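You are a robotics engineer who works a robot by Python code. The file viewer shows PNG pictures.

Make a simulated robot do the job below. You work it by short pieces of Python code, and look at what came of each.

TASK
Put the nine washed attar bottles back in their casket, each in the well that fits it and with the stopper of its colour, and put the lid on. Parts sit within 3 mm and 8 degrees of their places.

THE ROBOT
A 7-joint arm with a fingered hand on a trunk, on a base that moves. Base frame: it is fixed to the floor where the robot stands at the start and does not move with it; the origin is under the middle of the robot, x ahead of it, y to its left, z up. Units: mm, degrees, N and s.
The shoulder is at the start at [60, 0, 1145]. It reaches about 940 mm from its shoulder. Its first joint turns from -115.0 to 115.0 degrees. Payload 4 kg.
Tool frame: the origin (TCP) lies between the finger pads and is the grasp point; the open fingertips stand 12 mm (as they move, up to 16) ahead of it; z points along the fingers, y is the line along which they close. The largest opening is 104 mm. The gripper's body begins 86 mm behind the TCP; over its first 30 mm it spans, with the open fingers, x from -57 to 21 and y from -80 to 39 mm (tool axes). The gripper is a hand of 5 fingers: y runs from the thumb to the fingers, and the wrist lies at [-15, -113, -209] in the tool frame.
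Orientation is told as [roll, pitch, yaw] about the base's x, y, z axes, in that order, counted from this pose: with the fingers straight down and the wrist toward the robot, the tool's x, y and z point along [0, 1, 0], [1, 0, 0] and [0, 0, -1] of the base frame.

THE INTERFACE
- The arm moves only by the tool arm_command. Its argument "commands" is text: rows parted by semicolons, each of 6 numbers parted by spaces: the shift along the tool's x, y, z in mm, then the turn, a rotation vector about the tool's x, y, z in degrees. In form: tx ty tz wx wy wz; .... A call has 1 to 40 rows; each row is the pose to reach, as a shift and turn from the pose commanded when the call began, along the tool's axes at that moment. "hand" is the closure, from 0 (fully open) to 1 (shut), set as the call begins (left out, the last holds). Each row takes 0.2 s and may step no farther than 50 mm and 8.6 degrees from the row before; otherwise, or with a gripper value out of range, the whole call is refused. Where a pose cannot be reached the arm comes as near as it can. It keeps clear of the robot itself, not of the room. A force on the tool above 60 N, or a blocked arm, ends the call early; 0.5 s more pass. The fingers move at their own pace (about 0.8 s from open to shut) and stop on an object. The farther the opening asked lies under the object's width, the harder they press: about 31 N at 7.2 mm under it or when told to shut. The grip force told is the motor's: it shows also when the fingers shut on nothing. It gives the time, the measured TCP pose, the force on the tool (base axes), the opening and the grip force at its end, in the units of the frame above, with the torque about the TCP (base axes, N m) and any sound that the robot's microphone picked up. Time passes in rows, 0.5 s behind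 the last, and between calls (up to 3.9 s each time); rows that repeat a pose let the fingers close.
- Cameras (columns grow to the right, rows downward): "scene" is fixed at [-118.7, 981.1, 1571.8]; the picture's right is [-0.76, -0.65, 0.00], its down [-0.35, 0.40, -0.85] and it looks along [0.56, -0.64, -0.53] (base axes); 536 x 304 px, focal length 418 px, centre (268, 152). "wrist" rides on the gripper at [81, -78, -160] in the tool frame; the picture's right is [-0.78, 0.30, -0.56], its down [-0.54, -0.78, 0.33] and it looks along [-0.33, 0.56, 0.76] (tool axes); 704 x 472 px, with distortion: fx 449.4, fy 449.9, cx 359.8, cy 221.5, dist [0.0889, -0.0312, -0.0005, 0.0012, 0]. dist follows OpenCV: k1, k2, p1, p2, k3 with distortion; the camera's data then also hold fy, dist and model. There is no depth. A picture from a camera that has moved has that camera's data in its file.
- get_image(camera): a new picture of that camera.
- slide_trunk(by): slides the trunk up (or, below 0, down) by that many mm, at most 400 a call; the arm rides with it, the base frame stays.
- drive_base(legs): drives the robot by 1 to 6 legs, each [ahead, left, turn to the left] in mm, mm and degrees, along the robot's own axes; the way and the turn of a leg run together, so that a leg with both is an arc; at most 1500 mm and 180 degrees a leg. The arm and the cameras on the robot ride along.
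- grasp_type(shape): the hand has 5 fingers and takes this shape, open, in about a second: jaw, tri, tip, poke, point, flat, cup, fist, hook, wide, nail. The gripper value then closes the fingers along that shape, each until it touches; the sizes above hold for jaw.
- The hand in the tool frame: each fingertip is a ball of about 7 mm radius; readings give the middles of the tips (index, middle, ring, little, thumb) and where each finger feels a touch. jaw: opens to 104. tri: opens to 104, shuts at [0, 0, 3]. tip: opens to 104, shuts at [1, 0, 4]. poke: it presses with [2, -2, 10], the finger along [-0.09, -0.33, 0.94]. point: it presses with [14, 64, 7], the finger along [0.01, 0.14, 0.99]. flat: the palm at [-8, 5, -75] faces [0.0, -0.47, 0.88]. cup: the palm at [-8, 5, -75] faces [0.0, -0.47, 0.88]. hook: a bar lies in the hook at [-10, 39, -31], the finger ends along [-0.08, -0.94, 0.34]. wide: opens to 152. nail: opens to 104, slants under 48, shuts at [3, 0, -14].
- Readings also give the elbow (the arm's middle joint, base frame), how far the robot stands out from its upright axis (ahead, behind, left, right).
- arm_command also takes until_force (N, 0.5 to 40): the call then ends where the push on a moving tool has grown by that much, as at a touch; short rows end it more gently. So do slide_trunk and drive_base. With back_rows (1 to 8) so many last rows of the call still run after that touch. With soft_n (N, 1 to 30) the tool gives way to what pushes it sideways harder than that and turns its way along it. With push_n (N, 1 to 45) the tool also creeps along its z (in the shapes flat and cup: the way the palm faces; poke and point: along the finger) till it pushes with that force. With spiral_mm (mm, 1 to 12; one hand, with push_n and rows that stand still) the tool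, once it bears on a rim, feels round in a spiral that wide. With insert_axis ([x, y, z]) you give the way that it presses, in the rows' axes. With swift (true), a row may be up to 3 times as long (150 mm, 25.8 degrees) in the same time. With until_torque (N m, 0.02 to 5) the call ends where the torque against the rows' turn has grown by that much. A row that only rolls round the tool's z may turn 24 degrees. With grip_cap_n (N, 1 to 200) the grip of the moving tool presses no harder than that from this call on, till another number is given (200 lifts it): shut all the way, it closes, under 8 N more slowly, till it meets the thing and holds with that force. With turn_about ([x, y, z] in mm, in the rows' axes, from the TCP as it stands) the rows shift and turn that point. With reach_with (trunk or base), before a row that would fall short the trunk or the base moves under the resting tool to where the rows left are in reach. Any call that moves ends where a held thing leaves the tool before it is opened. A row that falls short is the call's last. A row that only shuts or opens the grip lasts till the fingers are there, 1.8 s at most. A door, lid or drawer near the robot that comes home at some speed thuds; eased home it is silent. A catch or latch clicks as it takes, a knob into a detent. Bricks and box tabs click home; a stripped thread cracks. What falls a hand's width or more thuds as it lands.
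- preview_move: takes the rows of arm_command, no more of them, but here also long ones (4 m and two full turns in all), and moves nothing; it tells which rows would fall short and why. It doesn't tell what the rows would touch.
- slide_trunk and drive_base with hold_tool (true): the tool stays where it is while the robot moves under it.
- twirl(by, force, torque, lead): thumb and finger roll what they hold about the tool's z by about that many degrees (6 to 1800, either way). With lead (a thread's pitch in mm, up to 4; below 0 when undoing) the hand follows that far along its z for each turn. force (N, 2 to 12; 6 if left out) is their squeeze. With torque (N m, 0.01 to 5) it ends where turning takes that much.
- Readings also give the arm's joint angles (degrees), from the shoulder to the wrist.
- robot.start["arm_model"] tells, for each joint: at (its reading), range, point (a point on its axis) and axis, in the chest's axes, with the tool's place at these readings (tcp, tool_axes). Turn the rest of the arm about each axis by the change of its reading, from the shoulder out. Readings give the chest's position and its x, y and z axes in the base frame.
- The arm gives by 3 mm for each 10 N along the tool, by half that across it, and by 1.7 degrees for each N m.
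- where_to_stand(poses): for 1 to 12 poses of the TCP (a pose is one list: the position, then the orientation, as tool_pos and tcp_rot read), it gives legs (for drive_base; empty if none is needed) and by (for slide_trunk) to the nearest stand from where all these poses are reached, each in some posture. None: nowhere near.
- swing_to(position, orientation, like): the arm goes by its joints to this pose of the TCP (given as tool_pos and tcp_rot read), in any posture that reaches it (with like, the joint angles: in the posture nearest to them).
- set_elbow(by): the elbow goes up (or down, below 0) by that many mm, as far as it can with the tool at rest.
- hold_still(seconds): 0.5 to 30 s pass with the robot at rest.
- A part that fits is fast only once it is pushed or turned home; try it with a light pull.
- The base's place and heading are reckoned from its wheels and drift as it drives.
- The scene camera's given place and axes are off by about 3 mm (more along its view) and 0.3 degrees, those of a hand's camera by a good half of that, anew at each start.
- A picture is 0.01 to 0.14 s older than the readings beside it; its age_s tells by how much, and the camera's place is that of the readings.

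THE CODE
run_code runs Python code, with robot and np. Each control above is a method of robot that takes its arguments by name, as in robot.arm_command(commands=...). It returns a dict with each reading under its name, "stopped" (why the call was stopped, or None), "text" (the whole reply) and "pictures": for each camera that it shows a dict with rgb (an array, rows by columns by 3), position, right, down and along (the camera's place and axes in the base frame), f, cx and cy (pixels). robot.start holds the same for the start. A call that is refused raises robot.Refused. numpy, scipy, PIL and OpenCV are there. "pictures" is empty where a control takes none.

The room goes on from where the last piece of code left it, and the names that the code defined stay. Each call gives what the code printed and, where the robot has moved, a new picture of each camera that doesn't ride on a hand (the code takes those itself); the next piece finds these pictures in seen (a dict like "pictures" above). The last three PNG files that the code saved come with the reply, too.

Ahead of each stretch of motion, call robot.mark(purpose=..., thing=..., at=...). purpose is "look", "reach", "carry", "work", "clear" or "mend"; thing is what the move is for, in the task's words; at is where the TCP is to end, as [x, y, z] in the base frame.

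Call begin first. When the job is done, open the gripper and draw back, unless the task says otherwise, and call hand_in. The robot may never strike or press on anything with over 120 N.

Request:
begin()

```text
The code runs in /workdir/runs/start0.
time_s: 0.0
tool_pos: [480.2, -18.2, 1054.2]
tcp_rot: [0.1, 0.0, -0.1]
force: [-1.6, 0.4, 0.2]
moment: [-0.01, -0.03, 0.0]
gripper_width: 103.6
gripper_force: 0.0
shape: jaw
fingertips: [[6.4, 57.8, 3.2], [-10.9, 58.1, 4.1], [-28.8, 59.4, 0.4], [-42.6, 56.8, -19.3], [0.2, -58.7, 2.4]]
joint angles: [41.3, 8.5, 37.4, 123.8, -7.3, 12.6, 0.6]
elbow: [99.5, -35.4, 1490.9]
trunk travel left (down, up): [-725.0, 265.0]
robot x, y, heading: [0.2, -1.8, 0.0]
stands out: [556.0, 276.0, 276.0, 276.0]
chest position: [0.5, 0.0, 1145.4]
chest axes: [[1.0, 0.0, -0.0009], [0.0, 1.0, -0.0005], [0.0009, 0.0005, 1.0]]
at 0 s; pictures: scene
```

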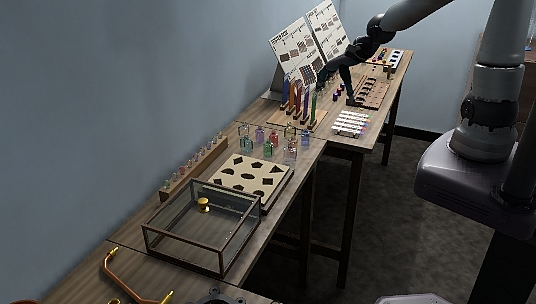

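```python
import numpy as np, cv2
from PIL import Image
print({k:(v if k!='pictures' else None) for k,v in robot.start.items()})
r=robot.get_image(camera='wrist')
print(r['text'])
p=r['pictures']['wrist']
print({k:v for k,v in p.items() if k!='rgb'})
Image.fromarray(p['rgb']).save('w0.png')
s=robot.start['pictures']['scene']
print({k:v for k,v in s.items() if k!='rgb'})
im=Image.fromarray(s['rgb']); im.resize((536*3,304*3),Image.LANCZOS).save('s0.png')
im.crop((130,100,330,290)).resize((200*6,190*6),Image.BICUBIC).save('s0c.png')
```

```text
{'stopped': None, 'text': 'time_s: 0.0\ntool_pos: [480.2, -18.2, 1054.2]\ntcp_rot: [0.1, 0.0, -0.1]\nforce: [-1.6, 0.4, 0.2]\nmoment: [-0.01, -0.03, 0.0]\ngripper_width: 103.6\ngripper_force: 0.0\nshape: jaw\nfingertips: [[6.4, 57.8, 3.2], [-10.9, 58.1, 4.1], [-28.8, 59.4, 0.4], [-42.6, 56.8, -19.3], [0.2, -58.7, 2.4]]\njoint angles: [41.3, 8.5, 37.4, 123.8, -7.3, 12.6, 0.6]\nelbow: [99.5, -35.4, 1490.9]\ntrunk travel left (down, up): [-725.0, 265.0]\nrobot x, y, heading: [0.2, -1.8, 0.0]\nstands out: [556.0, 276.0, 276.0, 276.0]\nchest position: [0.5, 0.0, 1145.4]\nchest axes: [[1.0, 0.0, -0.0009], [0.0, 1.0, -0.0005], [0.0009, 0.0005, 1.0]]', 'time_s': 0.0, 'tool_pos': [480.2, -18.2, 1054.2], 'tcp_rot': [0.1, 0.0, -0.1], 'force': [-1.6, 0.4, 0.2], 'moment': [-0.01, -0.03, 0.0], 'gripper_width': 103.6, 'gripper_force': 0.0, 'shape': 'jaw', 'fingertips': [[6.4, 57.8, 3.2], [-10.9, 58.1, 4.1], [-28.8, 59.4, 0.4], [-42.6, 56.8, -19.3], [0.2, -58.7, 2.4]], 'joint angles': [41.3, 8.5, 37.4, 123.8, -7.3, 12.6, 0.6], 'elbow': [99.5, -35.4, 1490.9], 'trunk travel left (down, up)': [-725.0, 265.0], 'robot x, y, heading': [0.2, -1.8, 0.0], 'stands out': [556.0, 276.0, 276.0, 276.0], 'chest position': [0.5, 0.0, 1145.4], 'chest axes': [[1.0,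 0.0, -0.0009], [0.0, 1.0, -0.0005], [0.0009, 0.0005, 1.0]], 'pictures': None, 'arm_model': {'at': [41.32, 8.52, 37.39, 123.78, -7.26, 12.63, 0.6], 'range': [[-112.0, 112.0], [-18.0, 155.0], [-147.0, 147.0], [2.0, 152.0], [-164.0, 164.0], [-115.0, 115.0], [-172.0, 172.0]], 'point': [[59.1, -0.5, -99.8], [59.0, -0.5, 0.2], [70.6, -10.9, 104.0], [97.7, -34.9, 346.3], [183.1, -34.7, 273.8], [364.5, -34.0, 119.9], [406.7, -34.0, 64.0]], 'axis': [[0.0009, 0.0005, -1.0], [0.6602, 0.7511, 0.0009], [0.1104, -0.0983, 0.989], [0.0734, 0.9932, 0.0905], [0.7625, 0.0026, -0.647], [-0.0084, 0.9999, -0.0059], [0.6025, 0.0004, -0.7981]], 'slides': [False, False, False, False, False, False, False], 'tcp': [478.2, -18.9, -89.3], 'tool_axes': [[0.0, 1.0, 0.0004], [1.0, 0.0, 0.0009], [0.0009, 0.0004, -1.0]]}}
taken
{'position': array([ 403.8,   63.3, 1215.3]), 'right': array([ 0.2973, -0.7753,  0.5572]), 'down': array([-0.7765, -0.536 , -0.3314]), 'along': array([ 0.5556, -0.3342, -0.7613]), 'f': 449.4, 'cx': 359.8, 'cy': 221.5, 'fy': 449.9, 'dist': array([ 0.0889, -0.0312, -0.0005,  0.0012,  0.    ]), 'model': 'radial', 'age_s': 0.049}
{'position': array([-118.7,  981.1, 1571.8]), 'right': array([-0.7566, -0.6538,  0.    ]), 'down': array([-0.3454,  0.3997, -0.8491]), 'along': array([ 0.5552, -0.6424, -0.5283]), 'f': 417.6, 'cx': 268.0, 'cy': 152.0, 'age_s': 0.031}
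at 0 s; pictures: w0.png, s0.png, s0c.png
```

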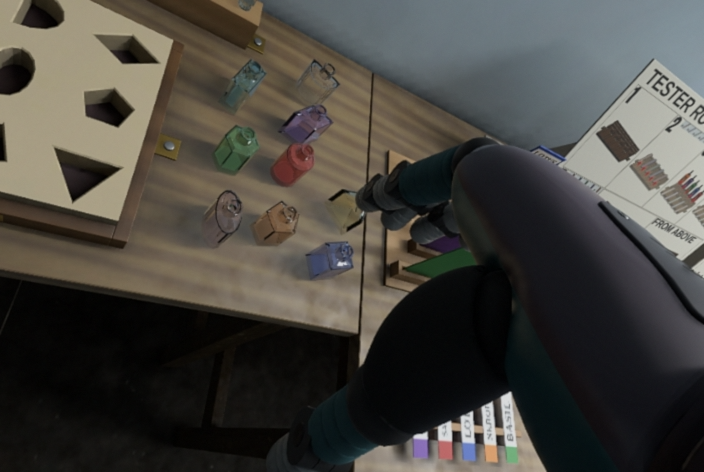

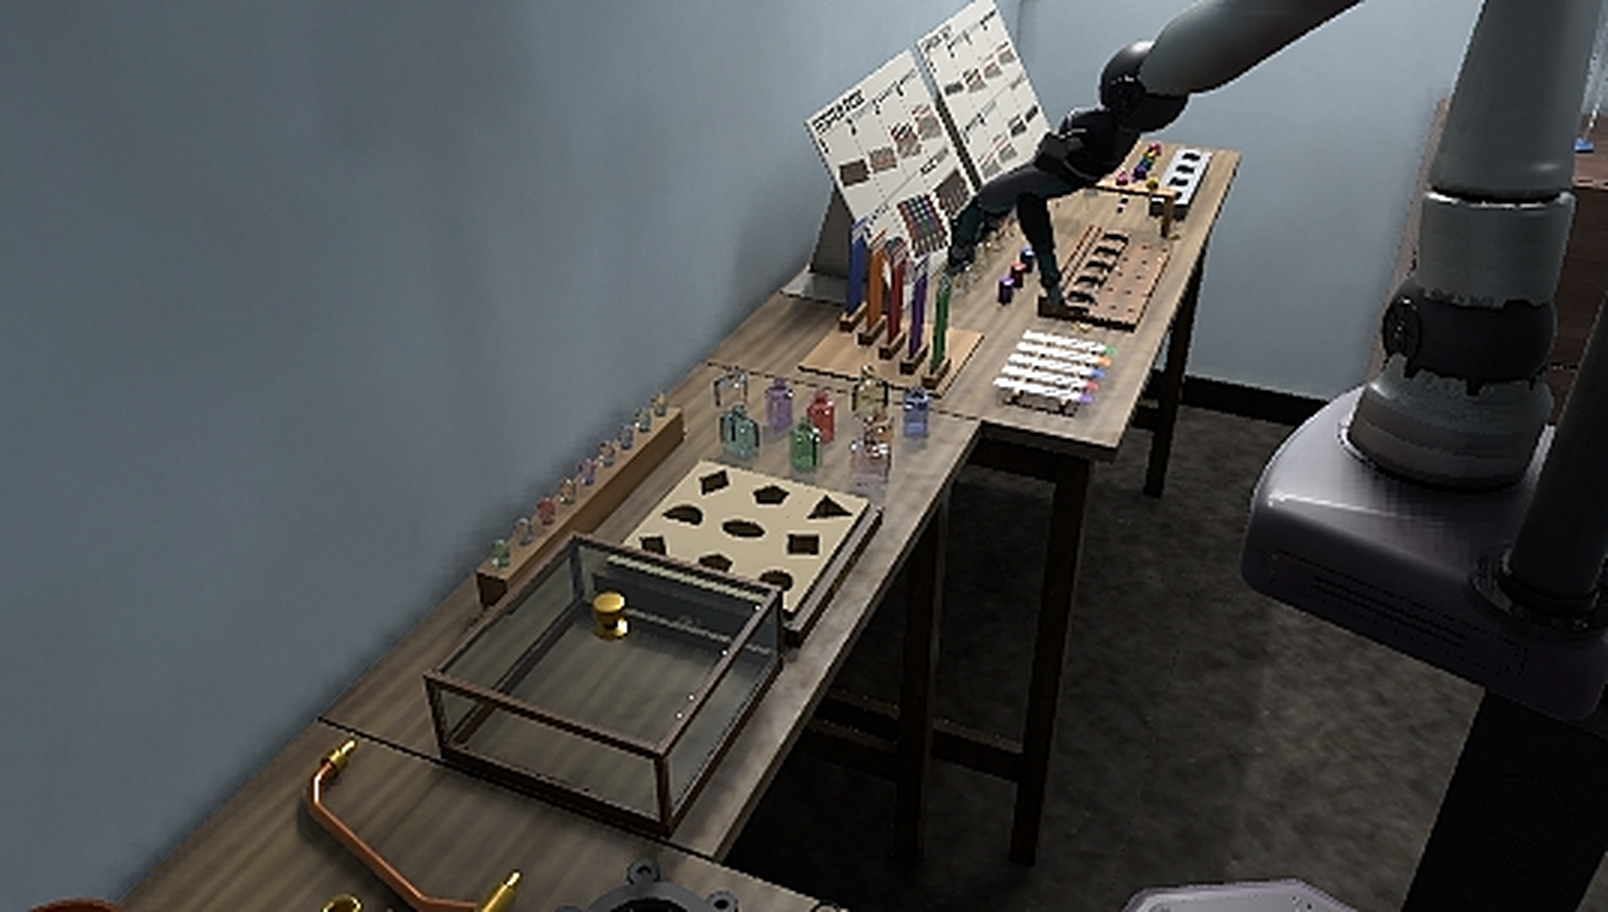

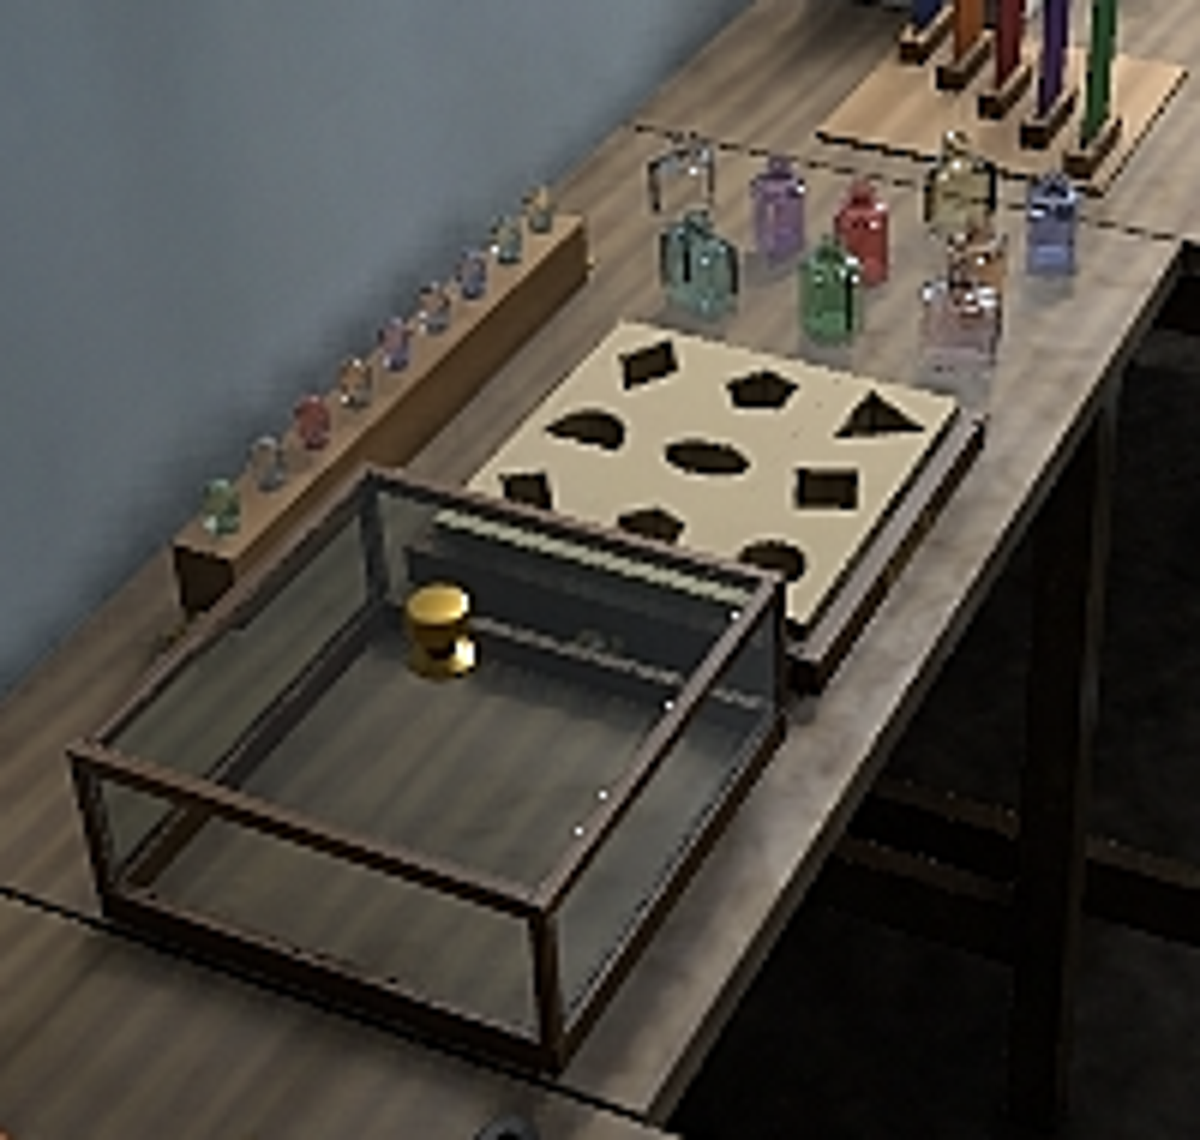

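```python
from scipy.spatial.transform import Rotation as Rot
from scipy.optimize import least_squares
import pickle, os
PICS={}
PICS['s0']=robot.start['pictures']['scene']; PICS['w0']=p
def Kd(c):
    K=np.array([[c['f'],0,c['cx']],[0,c.get('fy',c['f']),c['cy']],[0,0,1.]])
    d=np.array(c.get('dist',np.zeros(5)),float)
    return K,d
def Rc(c):
    M=np.array([c['right'],c['down'],c['along']],float)
    U,S,Vt=np.linalg.svd(M); return U@Vt
def proj(c,P):
    P=np.atleast_2d(np.array(P,float)); K,d=Kd(c)
    Q=(P-c['position'])@Rc(c).T
    x=Q[:,0]/Q[:,2]; y=Q[:,1]/Q[:,2]; r2=x*x+y*y
    k=1+d[0]*r2+d[1]*r2**2+d[4]*r2**3
    xd=x*k+2*d[2]*x*y+d[3]*(r2+2*x*x); yd=y*k+d[2]*(r2+2*y*y)+2*d[3]*x*y
    return np.stack([K[0,0]*xd+K[0,2],K[1,1]*yd+K[1,2]],1)
def ray(c,uv):
    K,d=Kd(c); uv=np.atleast_2d(np.array(uv,float))
    n=cv2.undistortPointsIter(uv.reshape(-1,1,2),K,d,None,None,(3,50,1e-9)).reshape(-1,2)
    D=np.c_[n,np.ones(len(n))]@Rc(c)
    return D/np.linalg.norm(D,axis=1,keepdims=True)
def onz(c,uv,z):
    D=ray(c,uv); t=(z-c['position'][2])/D[:,2]
    return c['position']+D*t[:,None]
def tri(obs):
    A=np.zeros((3,3)); b=np.zeros(3)
    for c,uv in obs:
        d=ray(c,uv)[0]; M=np.eye(3)-np.outer(d,d); A+=M; b+=M@c['position']
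    P=np.linalg.solve(A,b)
    return P,[np.round(proj(c,P)[0]-uv,1) for c,uv in obs]
def crop(c,box,k,name,grid=True,gain=1.0,gamma=1.0,pts=None,lines=None):
    from PIL import ImageDraw
    a=c['rgb'] if isinstance(c,dict) else c
    a=np.clip(255*(a.astype(float)*gain/255)**gamma,0,255).astype(np.uint8)
    x0,y0,x1,y1=box
    im=Image.fromarray(a).crop(box).resize(((x1-x0)*k,(y1-y0)*k),Image.BICUBIC)
    d=ImageDraw.Draw(im)
    if grid:
        st=10 if k>=5 else 20
        for x in range((x0//st+1)*st,x1,st):
            X=(x-x0+.5)*k; d.line([(X,0),(X,8)],fill='yellow'); d.text((X+2,8),str(x),fill='yellow')
        for y in range((y0//st+1)*st,y1,st):
            Y=(y-y0+.5)*k; d.line([(0,Y),(8,Y)],fill='yellow'); d.text((10,Y-5),str(y),fill='yellow')
    if pts is not None:
        for u,v in pts:
            X=(u-x0+.5)*k;Y=(v-y0+.5)*k; d.ellipse([X-2,Y-2,X+2,Y+2],fill='red')
    if lines is not None:
        for L in lines:
            d.line([((u-x0+.5)*k,(v-y0+.5)*k) for u,v in L],fill='cyan')
    if name: im.save(name)
    return im
w0=PICS['w0']; s0=PICS['s0']
crop(w0,(190,45,390,295),5,'a.png',gain=1.4)
crop(w0,(0,0,200,260),5,'b.png',gain=1.2)
crop(s0,(195,115,315,215),11,'c.png',gain=1.2)
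```

```text
at 0 s; pictures: a.png, b.png, c.png
```

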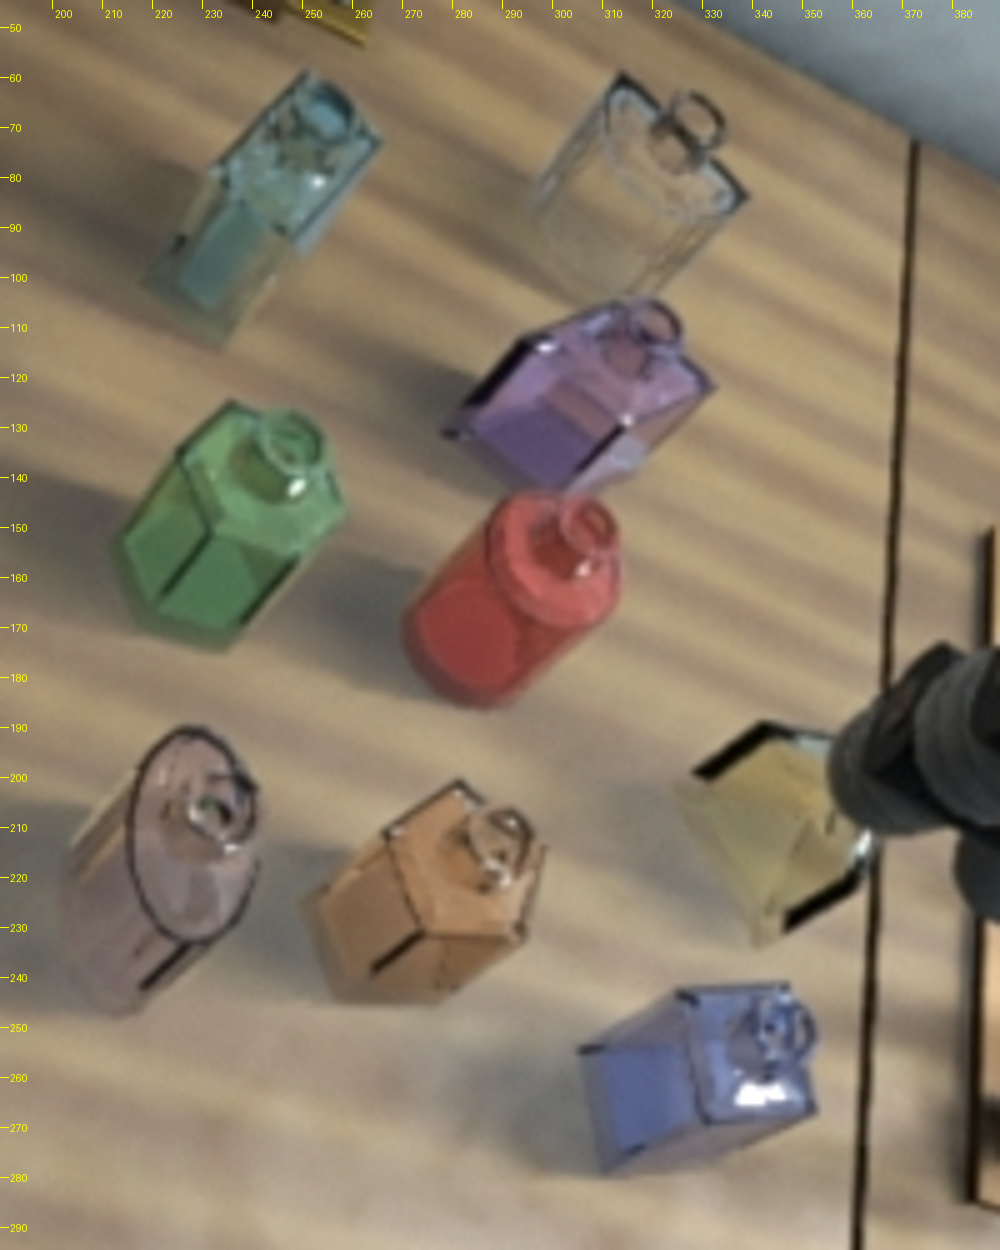

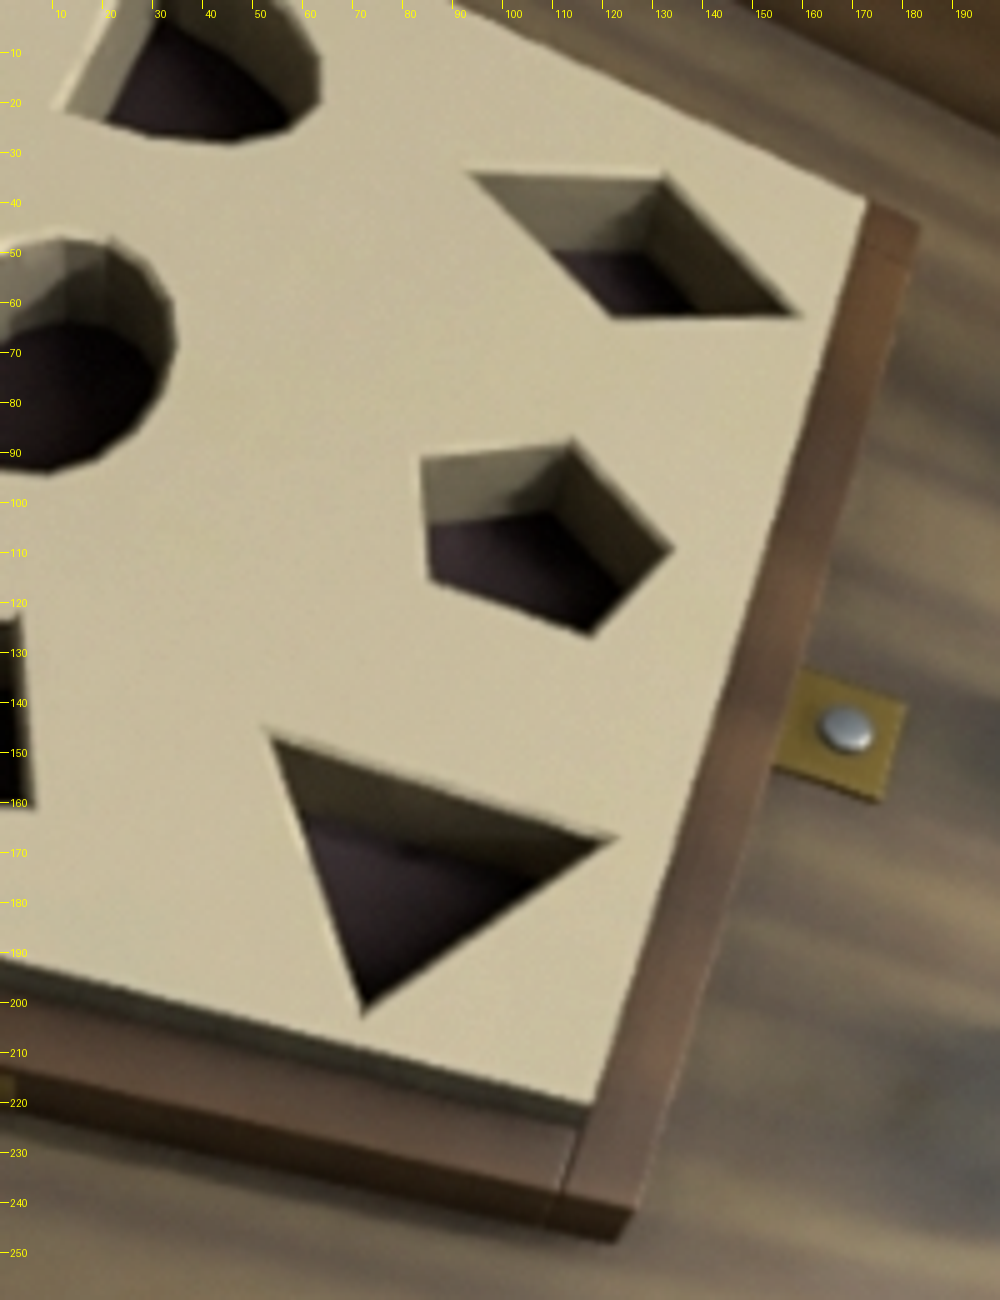

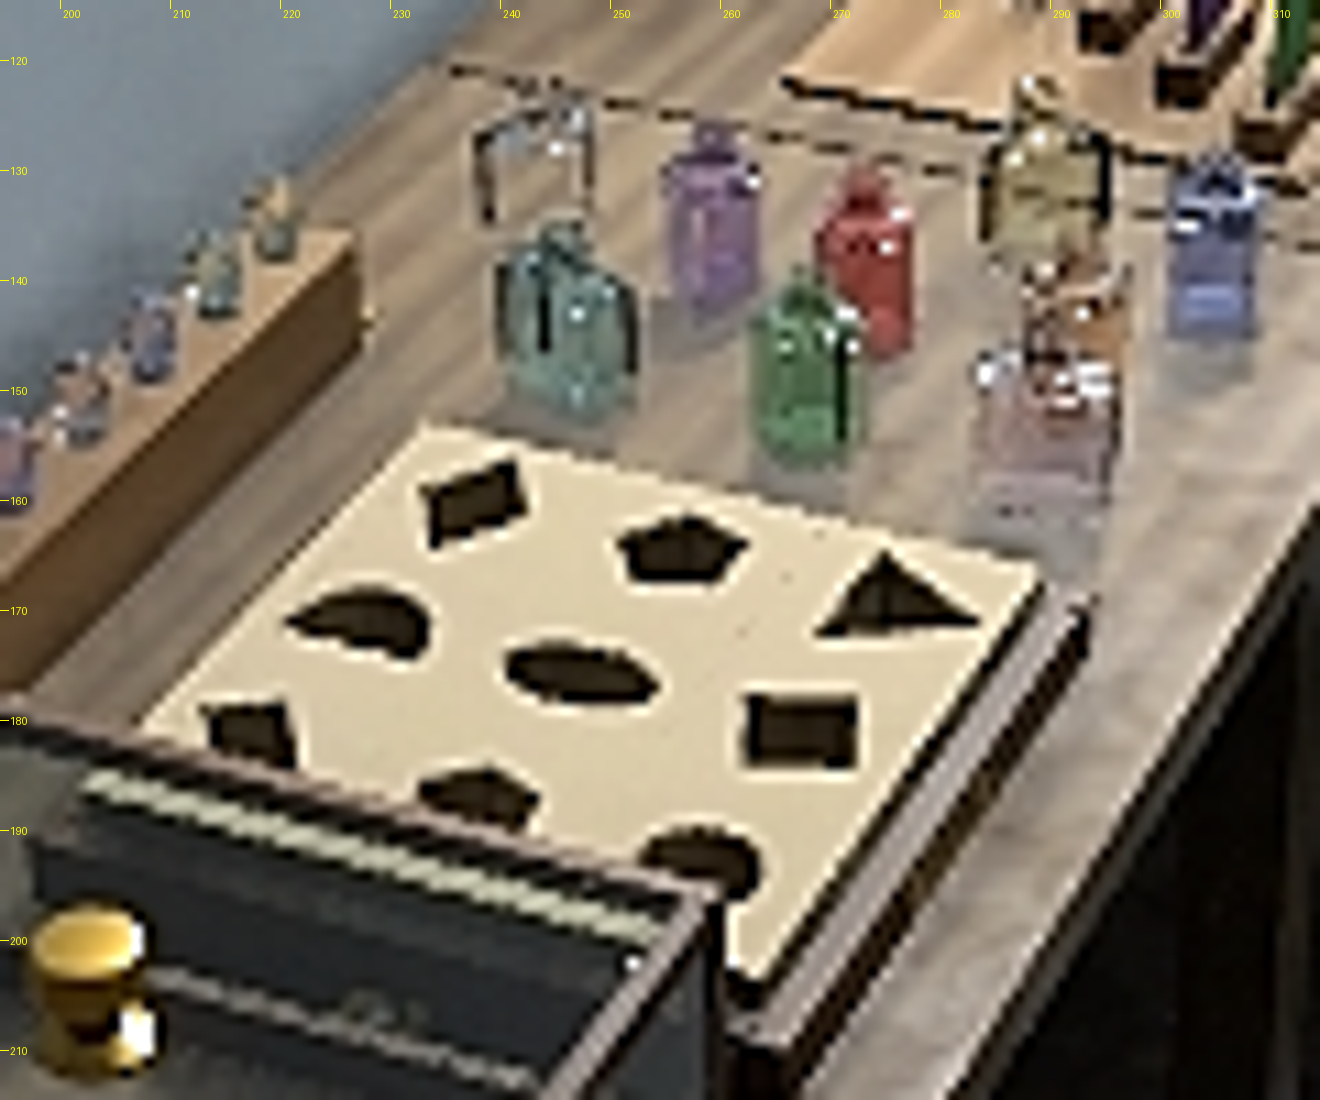

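```python
def T(n,a,b):
    P,e=tri([(w0,np.array(a,float)),(s0,np.array(b,float))]); print(n,np.round(P,1),e); return P
T('corner far',(173,39),(233,152.8))
T('corner near',(118,220.5),(289,166))
T('tri a',(123.5,166.7),(275,164.3))
T('tri b',(52.5,145),(268.5,172.3))
T('tri c',(72,203),(284,171))
T('red top',(307,149.5),(273,130))
T('green top',(248,133),(267.8,139.5))
T('purple top',(320.5,109),(259.3,126.3))
T('teal top',(254,66.5),(245.8,135.5))
T('blue top',(346.5,250.5),(305.3,129))
T('seam',(372.5,73),(235,120.8))
T('rackcorner',(263,3),(226.5,135.7))
for n,uv,z in [('lid top c1',(142,225),940),('knob',(203,200.3),970)]:
    for zz in (z-20,z,z+20): print(n,zz,onz(s0,uv,zz).round())
```

```text
corner far [749.7 153.  822. ] [array([ 1.5, -3.7]), array([0.8, 0.9])]
corner near [555.8  92.7 824.4] [array([ 1. , -4.3]), array([1. , 0.5])]
tri a [598.2 114.2 823.8] [array([ 0.7, -2.5]), array([0.6, 0.4])]
tri b [584.  161.9 823.3] [array([ 1. , -3.5]), array([0.8, 0.5])]
tri c [550.3 125.4 824.5] [array([ 1. , -4.2]), array([0.9, 0.5])]
red top [709.3  -9.5 856.1] [array([ 1.8, -4.4]), array([1., 1.])]
green top [684.8  47.5 852.3] [array([ 1.6, -4.2]), array([0.9, 0.8])]
purple top [770.   -3.2 852.4] [array([ 1.7, -3.3]), array([0.7, 0.9])]
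teal top [760.4  77.2 851.9] [array([ 1.9, -4.1]), array([0.8, 1. ])]
blue top [629.6 -91.2 857.1] [array([ 0.6, -2.8]), array([0.7, 0.4])]
seam [951.2 -57.  792.1] [array([ 1.1, -1.7]), array([0.4, 0.6])]
rackcorner [836.1 105.6 845.3] [array([-2.9,  5.1]), array([-0.9, -1.5])]
lid top c1 920 [[578. 620. 920.]]
lid top c1 940 [[556. 631. 940.]]
lid top c1 960 [[535. 642. 960.]]
knob 950 [[510. 490. 950.]]
knob 970 [[489. 506. 970.]]
knob 990 [[469. 522. 990.]]
at 0 s; pictures: none, as the robot has not moved
```

```python
from PIL import ImageDraw
def ortho(c,z,xr,yr,res,name=None,gain=1.0,step=20,polys=None,gamma=1.0):
    # picture: up=+x, left=+y
    xs=np.arange(xr[1],xr[0],-res); ys=np.arange(yr[1],yr[0],-res)
    Y,X=np.meshgrid(ys,xs)
    P=np.stack([X.ravel(),Y.ravel(),np.full(X.size,z)],1)
    uv=proj(c,P).astype(np.float32)
    Q=(P-c['position'])@Rc(c).T
    bad=(Q[:,2]<=0)|(np.hypot(Q[:,0],Q[:,1])/Q[:,2]>1.2); uv[bad]=-10
    a=cv2.remap(c['rgb'],uv[:,0].reshape(X.shape),uv[:,1].reshape(X.shape),cv2.INTER_CUBIC)
    a=np.clip(255*(a*float(gain)/255)**gamma,0,255).astype(np.uint8)
    im=Image.fromarray(a); d=ImageDraw.Draw(im)
    if step:
        for x in range(int(np.ceil(xr[0]/step))*step,int(xr[1]),step):
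            v=(xr[1]-x)/res; d.line([(0,v),(8,v)],fill='yellow'); d.text((10,v-5),str(x),fill='yellow')
        for y in range(int(np.ceil(yr[0]/step))*step,int(yr[1]),step):
            u=(yr[1]-y)/res; d.line([(u,0),(u,8)],fill='yellow'); d.text((u+2,8),str(y),fill='yellow')
    if polys:
        for L in polys:
            d.line([((yr[1]-q[1])/res,(xr[1]-q[0])/res) for q in L],fill='cyan')
    if name: im.save(name)
    return im
ortho(s0,823,(400,1000),(-200,700),0.7,'a.png',step=50)
ortho(w0,842,(560,870),(-130,130),0.25,'b.png',gain=1.4)
for uv in [(147.5,252),(222.5,278),(260,220)]: print(onz(s0,uv,797).round())
for z in (870,880,890):
    print(z,[onz(s0,uv,z).round()[0] for uv in [(142,225),(220.5,251.5),(260,196),(191.5,179)]])
print([onz(s0,uv,797).round()[0] for uv in [(241,286),(326,140),(107,240),(235,121)]])
print([onz(s0,uv,845).round()[0] for uv in [(167,188),(174.5,181),(219.5,138)]])
print([onz(s0,uv,z).round()[0] for uv,z in [((203,200.3),915),((203,210),890)]])
```

```text
[[613. 602. 797.]]
[[408. 536. 797.]]
[[478. 325. 797.]]
870 [array([631., 592., 870.]), array([418., 527., 870.]), array([487., 313., 870.]), array([689., 383., 870.])]
880 [array([621., 597., 880.]), array([411., 533., 880.]), array([479., 323., 880.]), array([678., 392., 880.])]
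890 [array([610., 603., 890.]), array([403., 540., 890.]), array([470., 332., 890.]), array([666., 400., 890.])]
[array([359., 524., 797.]), array([ 589., -164.,  797.]), array([729., 646., 797.]), array([948., -52., 797.])]
[array([737., 438., 845.]), array([748., 402., 845.]), array([833., 138., 845.])]
[array([545., 463., 915.]), array([541., 469., 890.])]
at 0 s; pictures: a.png, b.png
```

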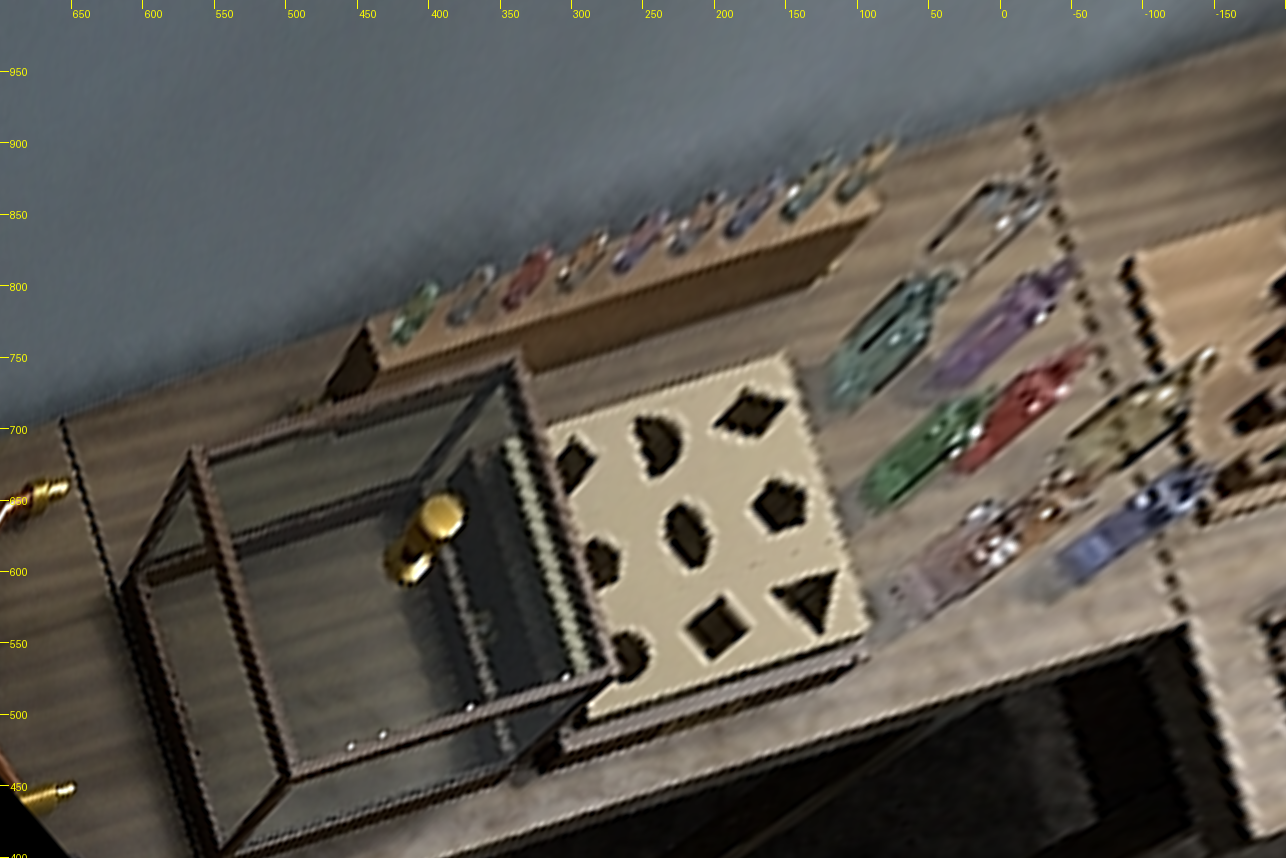

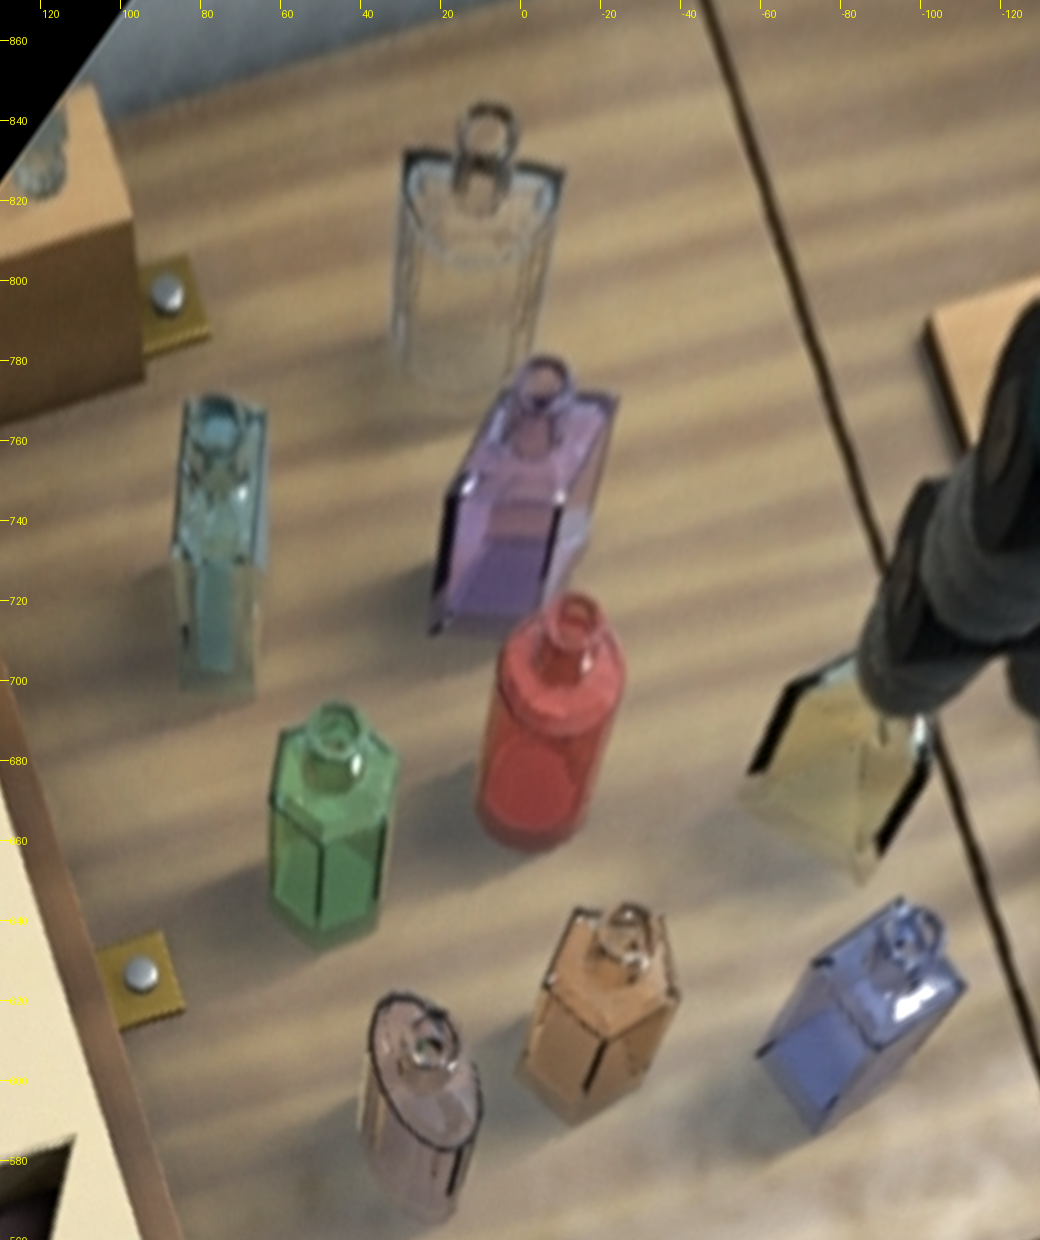

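```python
AM=robot.start['arm_model']
R0=np.array([[0,1,0],[1,0,0],[0,0,-1.]]).T   # columns: tool axes in base
def Rtool(rpy): return Rot.from_euler('xyz',rpy,degrees=True).as_matrix()@R0
def rpy_of(R): return Rot.from_matrix(R@R0.T).as_euler('xyz',degrees=True)
def fk(q):
    P=np.array(AM['tcp'],float); R=np.array(AM['tool_axes'],float).T
    pts=[np.array(x,float) for x in AM['point']]
    for i in range(6,-1,-1):
        a=np.array(AM['axis'][i]); a=a/np.linalg.norm(a)
        Ri=Rot.from_rotvec(a*np.radians(q[i]-AM['at'][i])).as_matrix()
        o=np.array(AM['point'][i]); P=o+Ri@(P-o); R=Ri@R
        for j in range(i+1,7): pts[j]=o+Ri@(pts[j]-o)
    return P,R,pts
P,R,pts=fk(AM['at']); print(P,R)
print('upper',np.linalg.norm(pts[3]-pts[1]),'fore',np.linalg.norm(pts[5]-pts[3]),'wrist in tool',R.T@(pts[5]-P))
q=list(AM['at']); q[3]=2; P2,R2,p2=fk(q); print('max',np.linalg.norm(p2[5]-p2[1]))
poses=[[820,10,850,0,0,-40],[820,10,850,0,0,40],[833,130,860,0,0,17],[745,425,860,0,0,17],[545,465,910,0,0,17],[530,265,860,0,0,17],[690,245,860,0,0,80],[630,-90,850,0,0,-10],[580,135,860,0,0,60]]
print(robot.where_to_stand(poses=poses)['text'])
```

```text
[478.2 -18.9 -89.3] [[ 0.e+00  1.e+00  9.e-04]
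 [ 1.e+00  0.e+00  4.e-04]
 [ 4.e-04  9.e-04 -1.e+00]]
upper 349.9517966806286 fore 349.9142895053016 wrist in tool [ -15.01632 -113.51172 -209.30837]
max 699.76079577609
legs: [[150.0, 75.0, 0.0]]
by: 0.0
at 0 s; pictures: scene
```

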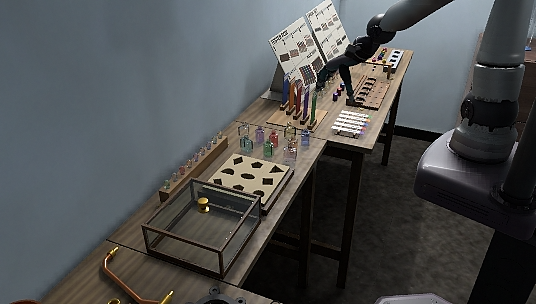

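```python
LOG=[]
def show(r,keys=('time_s','tool_pos','tcp_rot','force','moment','gripper_width','gripper_force','stopped')):
    print({k:r.get(k) for k in keys})
def snap(name,cam='wrist'):
    r=robot.get_image(camera=cam); c=r['pictures'][cam]
    c=dict(c); c['tool_pos']=np.array(ST['tool_pos']); c['tcp_rot']=np.array(ST['tcp_rot']); c['st']={k:v for k,v in ST.items() if k not in('pictures',)}
    PICS[name]=c; return c
w0['tool_pos']=np.array(robot.start['tool_pos']); w0['tcp_rot']=np.array(robot.start['tcp_rot'])
robot.mark(purpose='reach',thing='attar bottles and casket',at=[579,190,1054])
ST=robot.drive_base(legs=[[125,45,17.5]]); print(ST['text'])
ST=robot.grasp_type(shape='tri'); print(ST['text'])
w1=snap('w1'); print({k:v for k,v in w1.items() if k not in('rgb','st')})
crop(w1,(0,0,704,472),2,'a.png',gain=1.2)
```

```text
time_s: 1.8
tool_pos: [581.9, 194.5, 1053.8]
tcp_rot: [-0.1, 0.0, 17.8]
force: [0.4, 0.1, -0.2]
moment: [0.02, 0.02, 0.02]
gripper_width: 103.9
gripper_force: 0.1
shape: jaw
fingertips: [[6.4, 57.8, 3.2], [-10.9, 58.1, 4.1], [-28.8, 59.4, 0.4], [-42.6, 56.8, -19.3], [0.2, -58.7, 2.4]]
joint angles: [41.3, 8.5, 37.4, 123.7, -7.3, 12.7, 0.6]
elbow: [223.9, 64.4, 1491.4]
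trunk travel left (down, up): [-725.0, 265.0]
robot x, y, heading: [117.5, 65.1, 17.6]
stands out: [556.0, 276.0, 276.0, 276.0]
chest position: [119.6, 65.2, 1145.5]
chest axes: [[0.9523, 0.3051, -0.0011], [-0.3051, 0.9523, -0.0005], [0.0008, 0.0008, 1.0]]
time_s: 2.7
tool_pos: [581.9, 194.4, 1054.2]
tcp_rot: [-0.1, 0.0, 17.8]
force: [0.4, 0.2, 0.2]
moment: [0.0, 0.03, -0.05]
gripper_width: 102.1
gripper_force: 0.1
shape: tri
fingertips: [[8.7, 57.6, 3.2], [-8.7, 58.9, 4.0], [-25.8, -8.4, -50.2], [-36.1, -8.7, -55.0], [0.2, -58.7, 2.4]]
joint angles: [41.3, 8.5, 37.4, 123.8, -7.3, 12.7, 0.6]
elbow: [224.3, 66.0, 1488.8]
trunk travel left (down, up): [-725.0, 265.0]
robot x, y, heading: [117.7, 65.3, 17.6]
stands out: [556.0, 276.0, 276.0, 276.0]
chest position: [119.7, 65.2, 1145.5]
chest axes: [[0.9523, 0.3051, -0.0008], [-0.3051, 0.9523, -0.0005], [0.0007, 0.0007, 1.0]]
{'position': array([ 484.6,  246.7, 1215.7]), 'right': array([ 0.5201, -0.6469,  0.5577]), 'down': array([-0.5763, -0.7477, -0.3299]), 'along': array([ 0.6304, -0.1498, -0.7617]), 'f': 449.4, 'cx': 359.8, 'cy': 221.5, 'fy': 449.9, 'dist': array([ 0.0889, -0.0312, -0.0005,  0.0012,  0.    ]), 'model': 'radial', 'age_s': 0.028, 'tool_pos': array([ 581.9,  194.4, 1054.2]), 'tcp_rot': array([-0.1,  0. , 17.8])}
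at 3 s; pictures: scene, a.png
```

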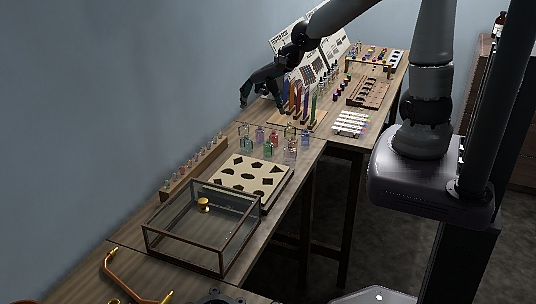

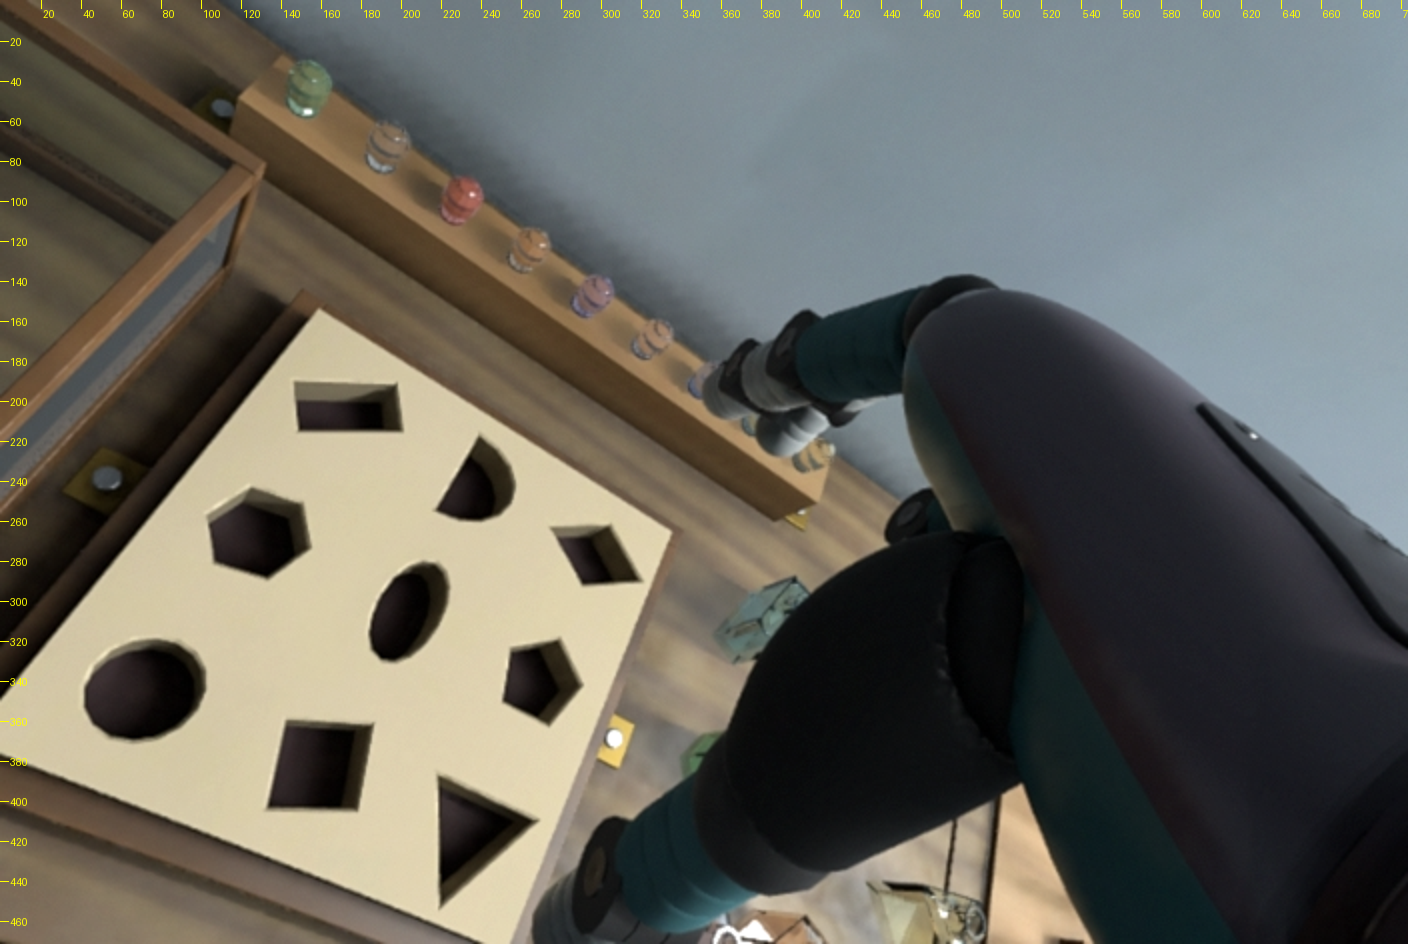

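```python
PICS['s1']=seen['scene']
ortho(w1,823,(490,760),(85,355),0.22,'a.png',gain=1.1)
crop(w1,(130,20,430,250),5,'b.png',gain=1.3)
for n,a,b,c in [('far',(173,39),(335.5,264.5),(233,152.8)),('tri a',(123.5,166.7),(269,409.5),(275,164.3)),('tri b',(52.5,145),(218,385.5),(268.5,172.3)),('tri c',(72,203),(219,453.5),(284,171))]:
    print(n,tri([(w0,np.array(a)),(w1,np.array(b))]),tri([(s0,np.array(c)),(w1,np.array(b))]))
```

```text
far (array([754.96954573, 154.65146415, 809.53212609]), [array([-0.3,  0.2]), array([ 0.3, -0.1])]) (array([742.80988121, 160.35201947, 830.67044268]), [array([0.6, 0.3]), array([ 0.7, -1.9])])
tri a (array([601.01642957, 115.02029365, 812.27795487]), [array([-0.5,  0.3]), array([ 0.5, -0.3])]) (array([595.33627292, 120.83264493, 829.83839001]), [array([-0.1, -0. ]), array([-0. ,  0.3])])
tri b (array([585.37234635, 163.48592656, 812.69997986]), [array([-0.5,  0.2]), array([ 0.5, -0.2])]) (array([581.44543145, 167.48496243, 829.255456  ]), [array([0.2, 0. ]), array([ 0.2, -0.9])])
tri c (array([551.46097841, 126.04663512, 811.88120719]), [array([-0.1,  0.1]), array([ 0.1, -0.1])]) (array([548.51806299, 131.90370474, 830.5647864 ]), [array([ 0.1, -0. ]), array([ 0. , -0.5])])
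at 3 s; pictures: a.png, b.png
```

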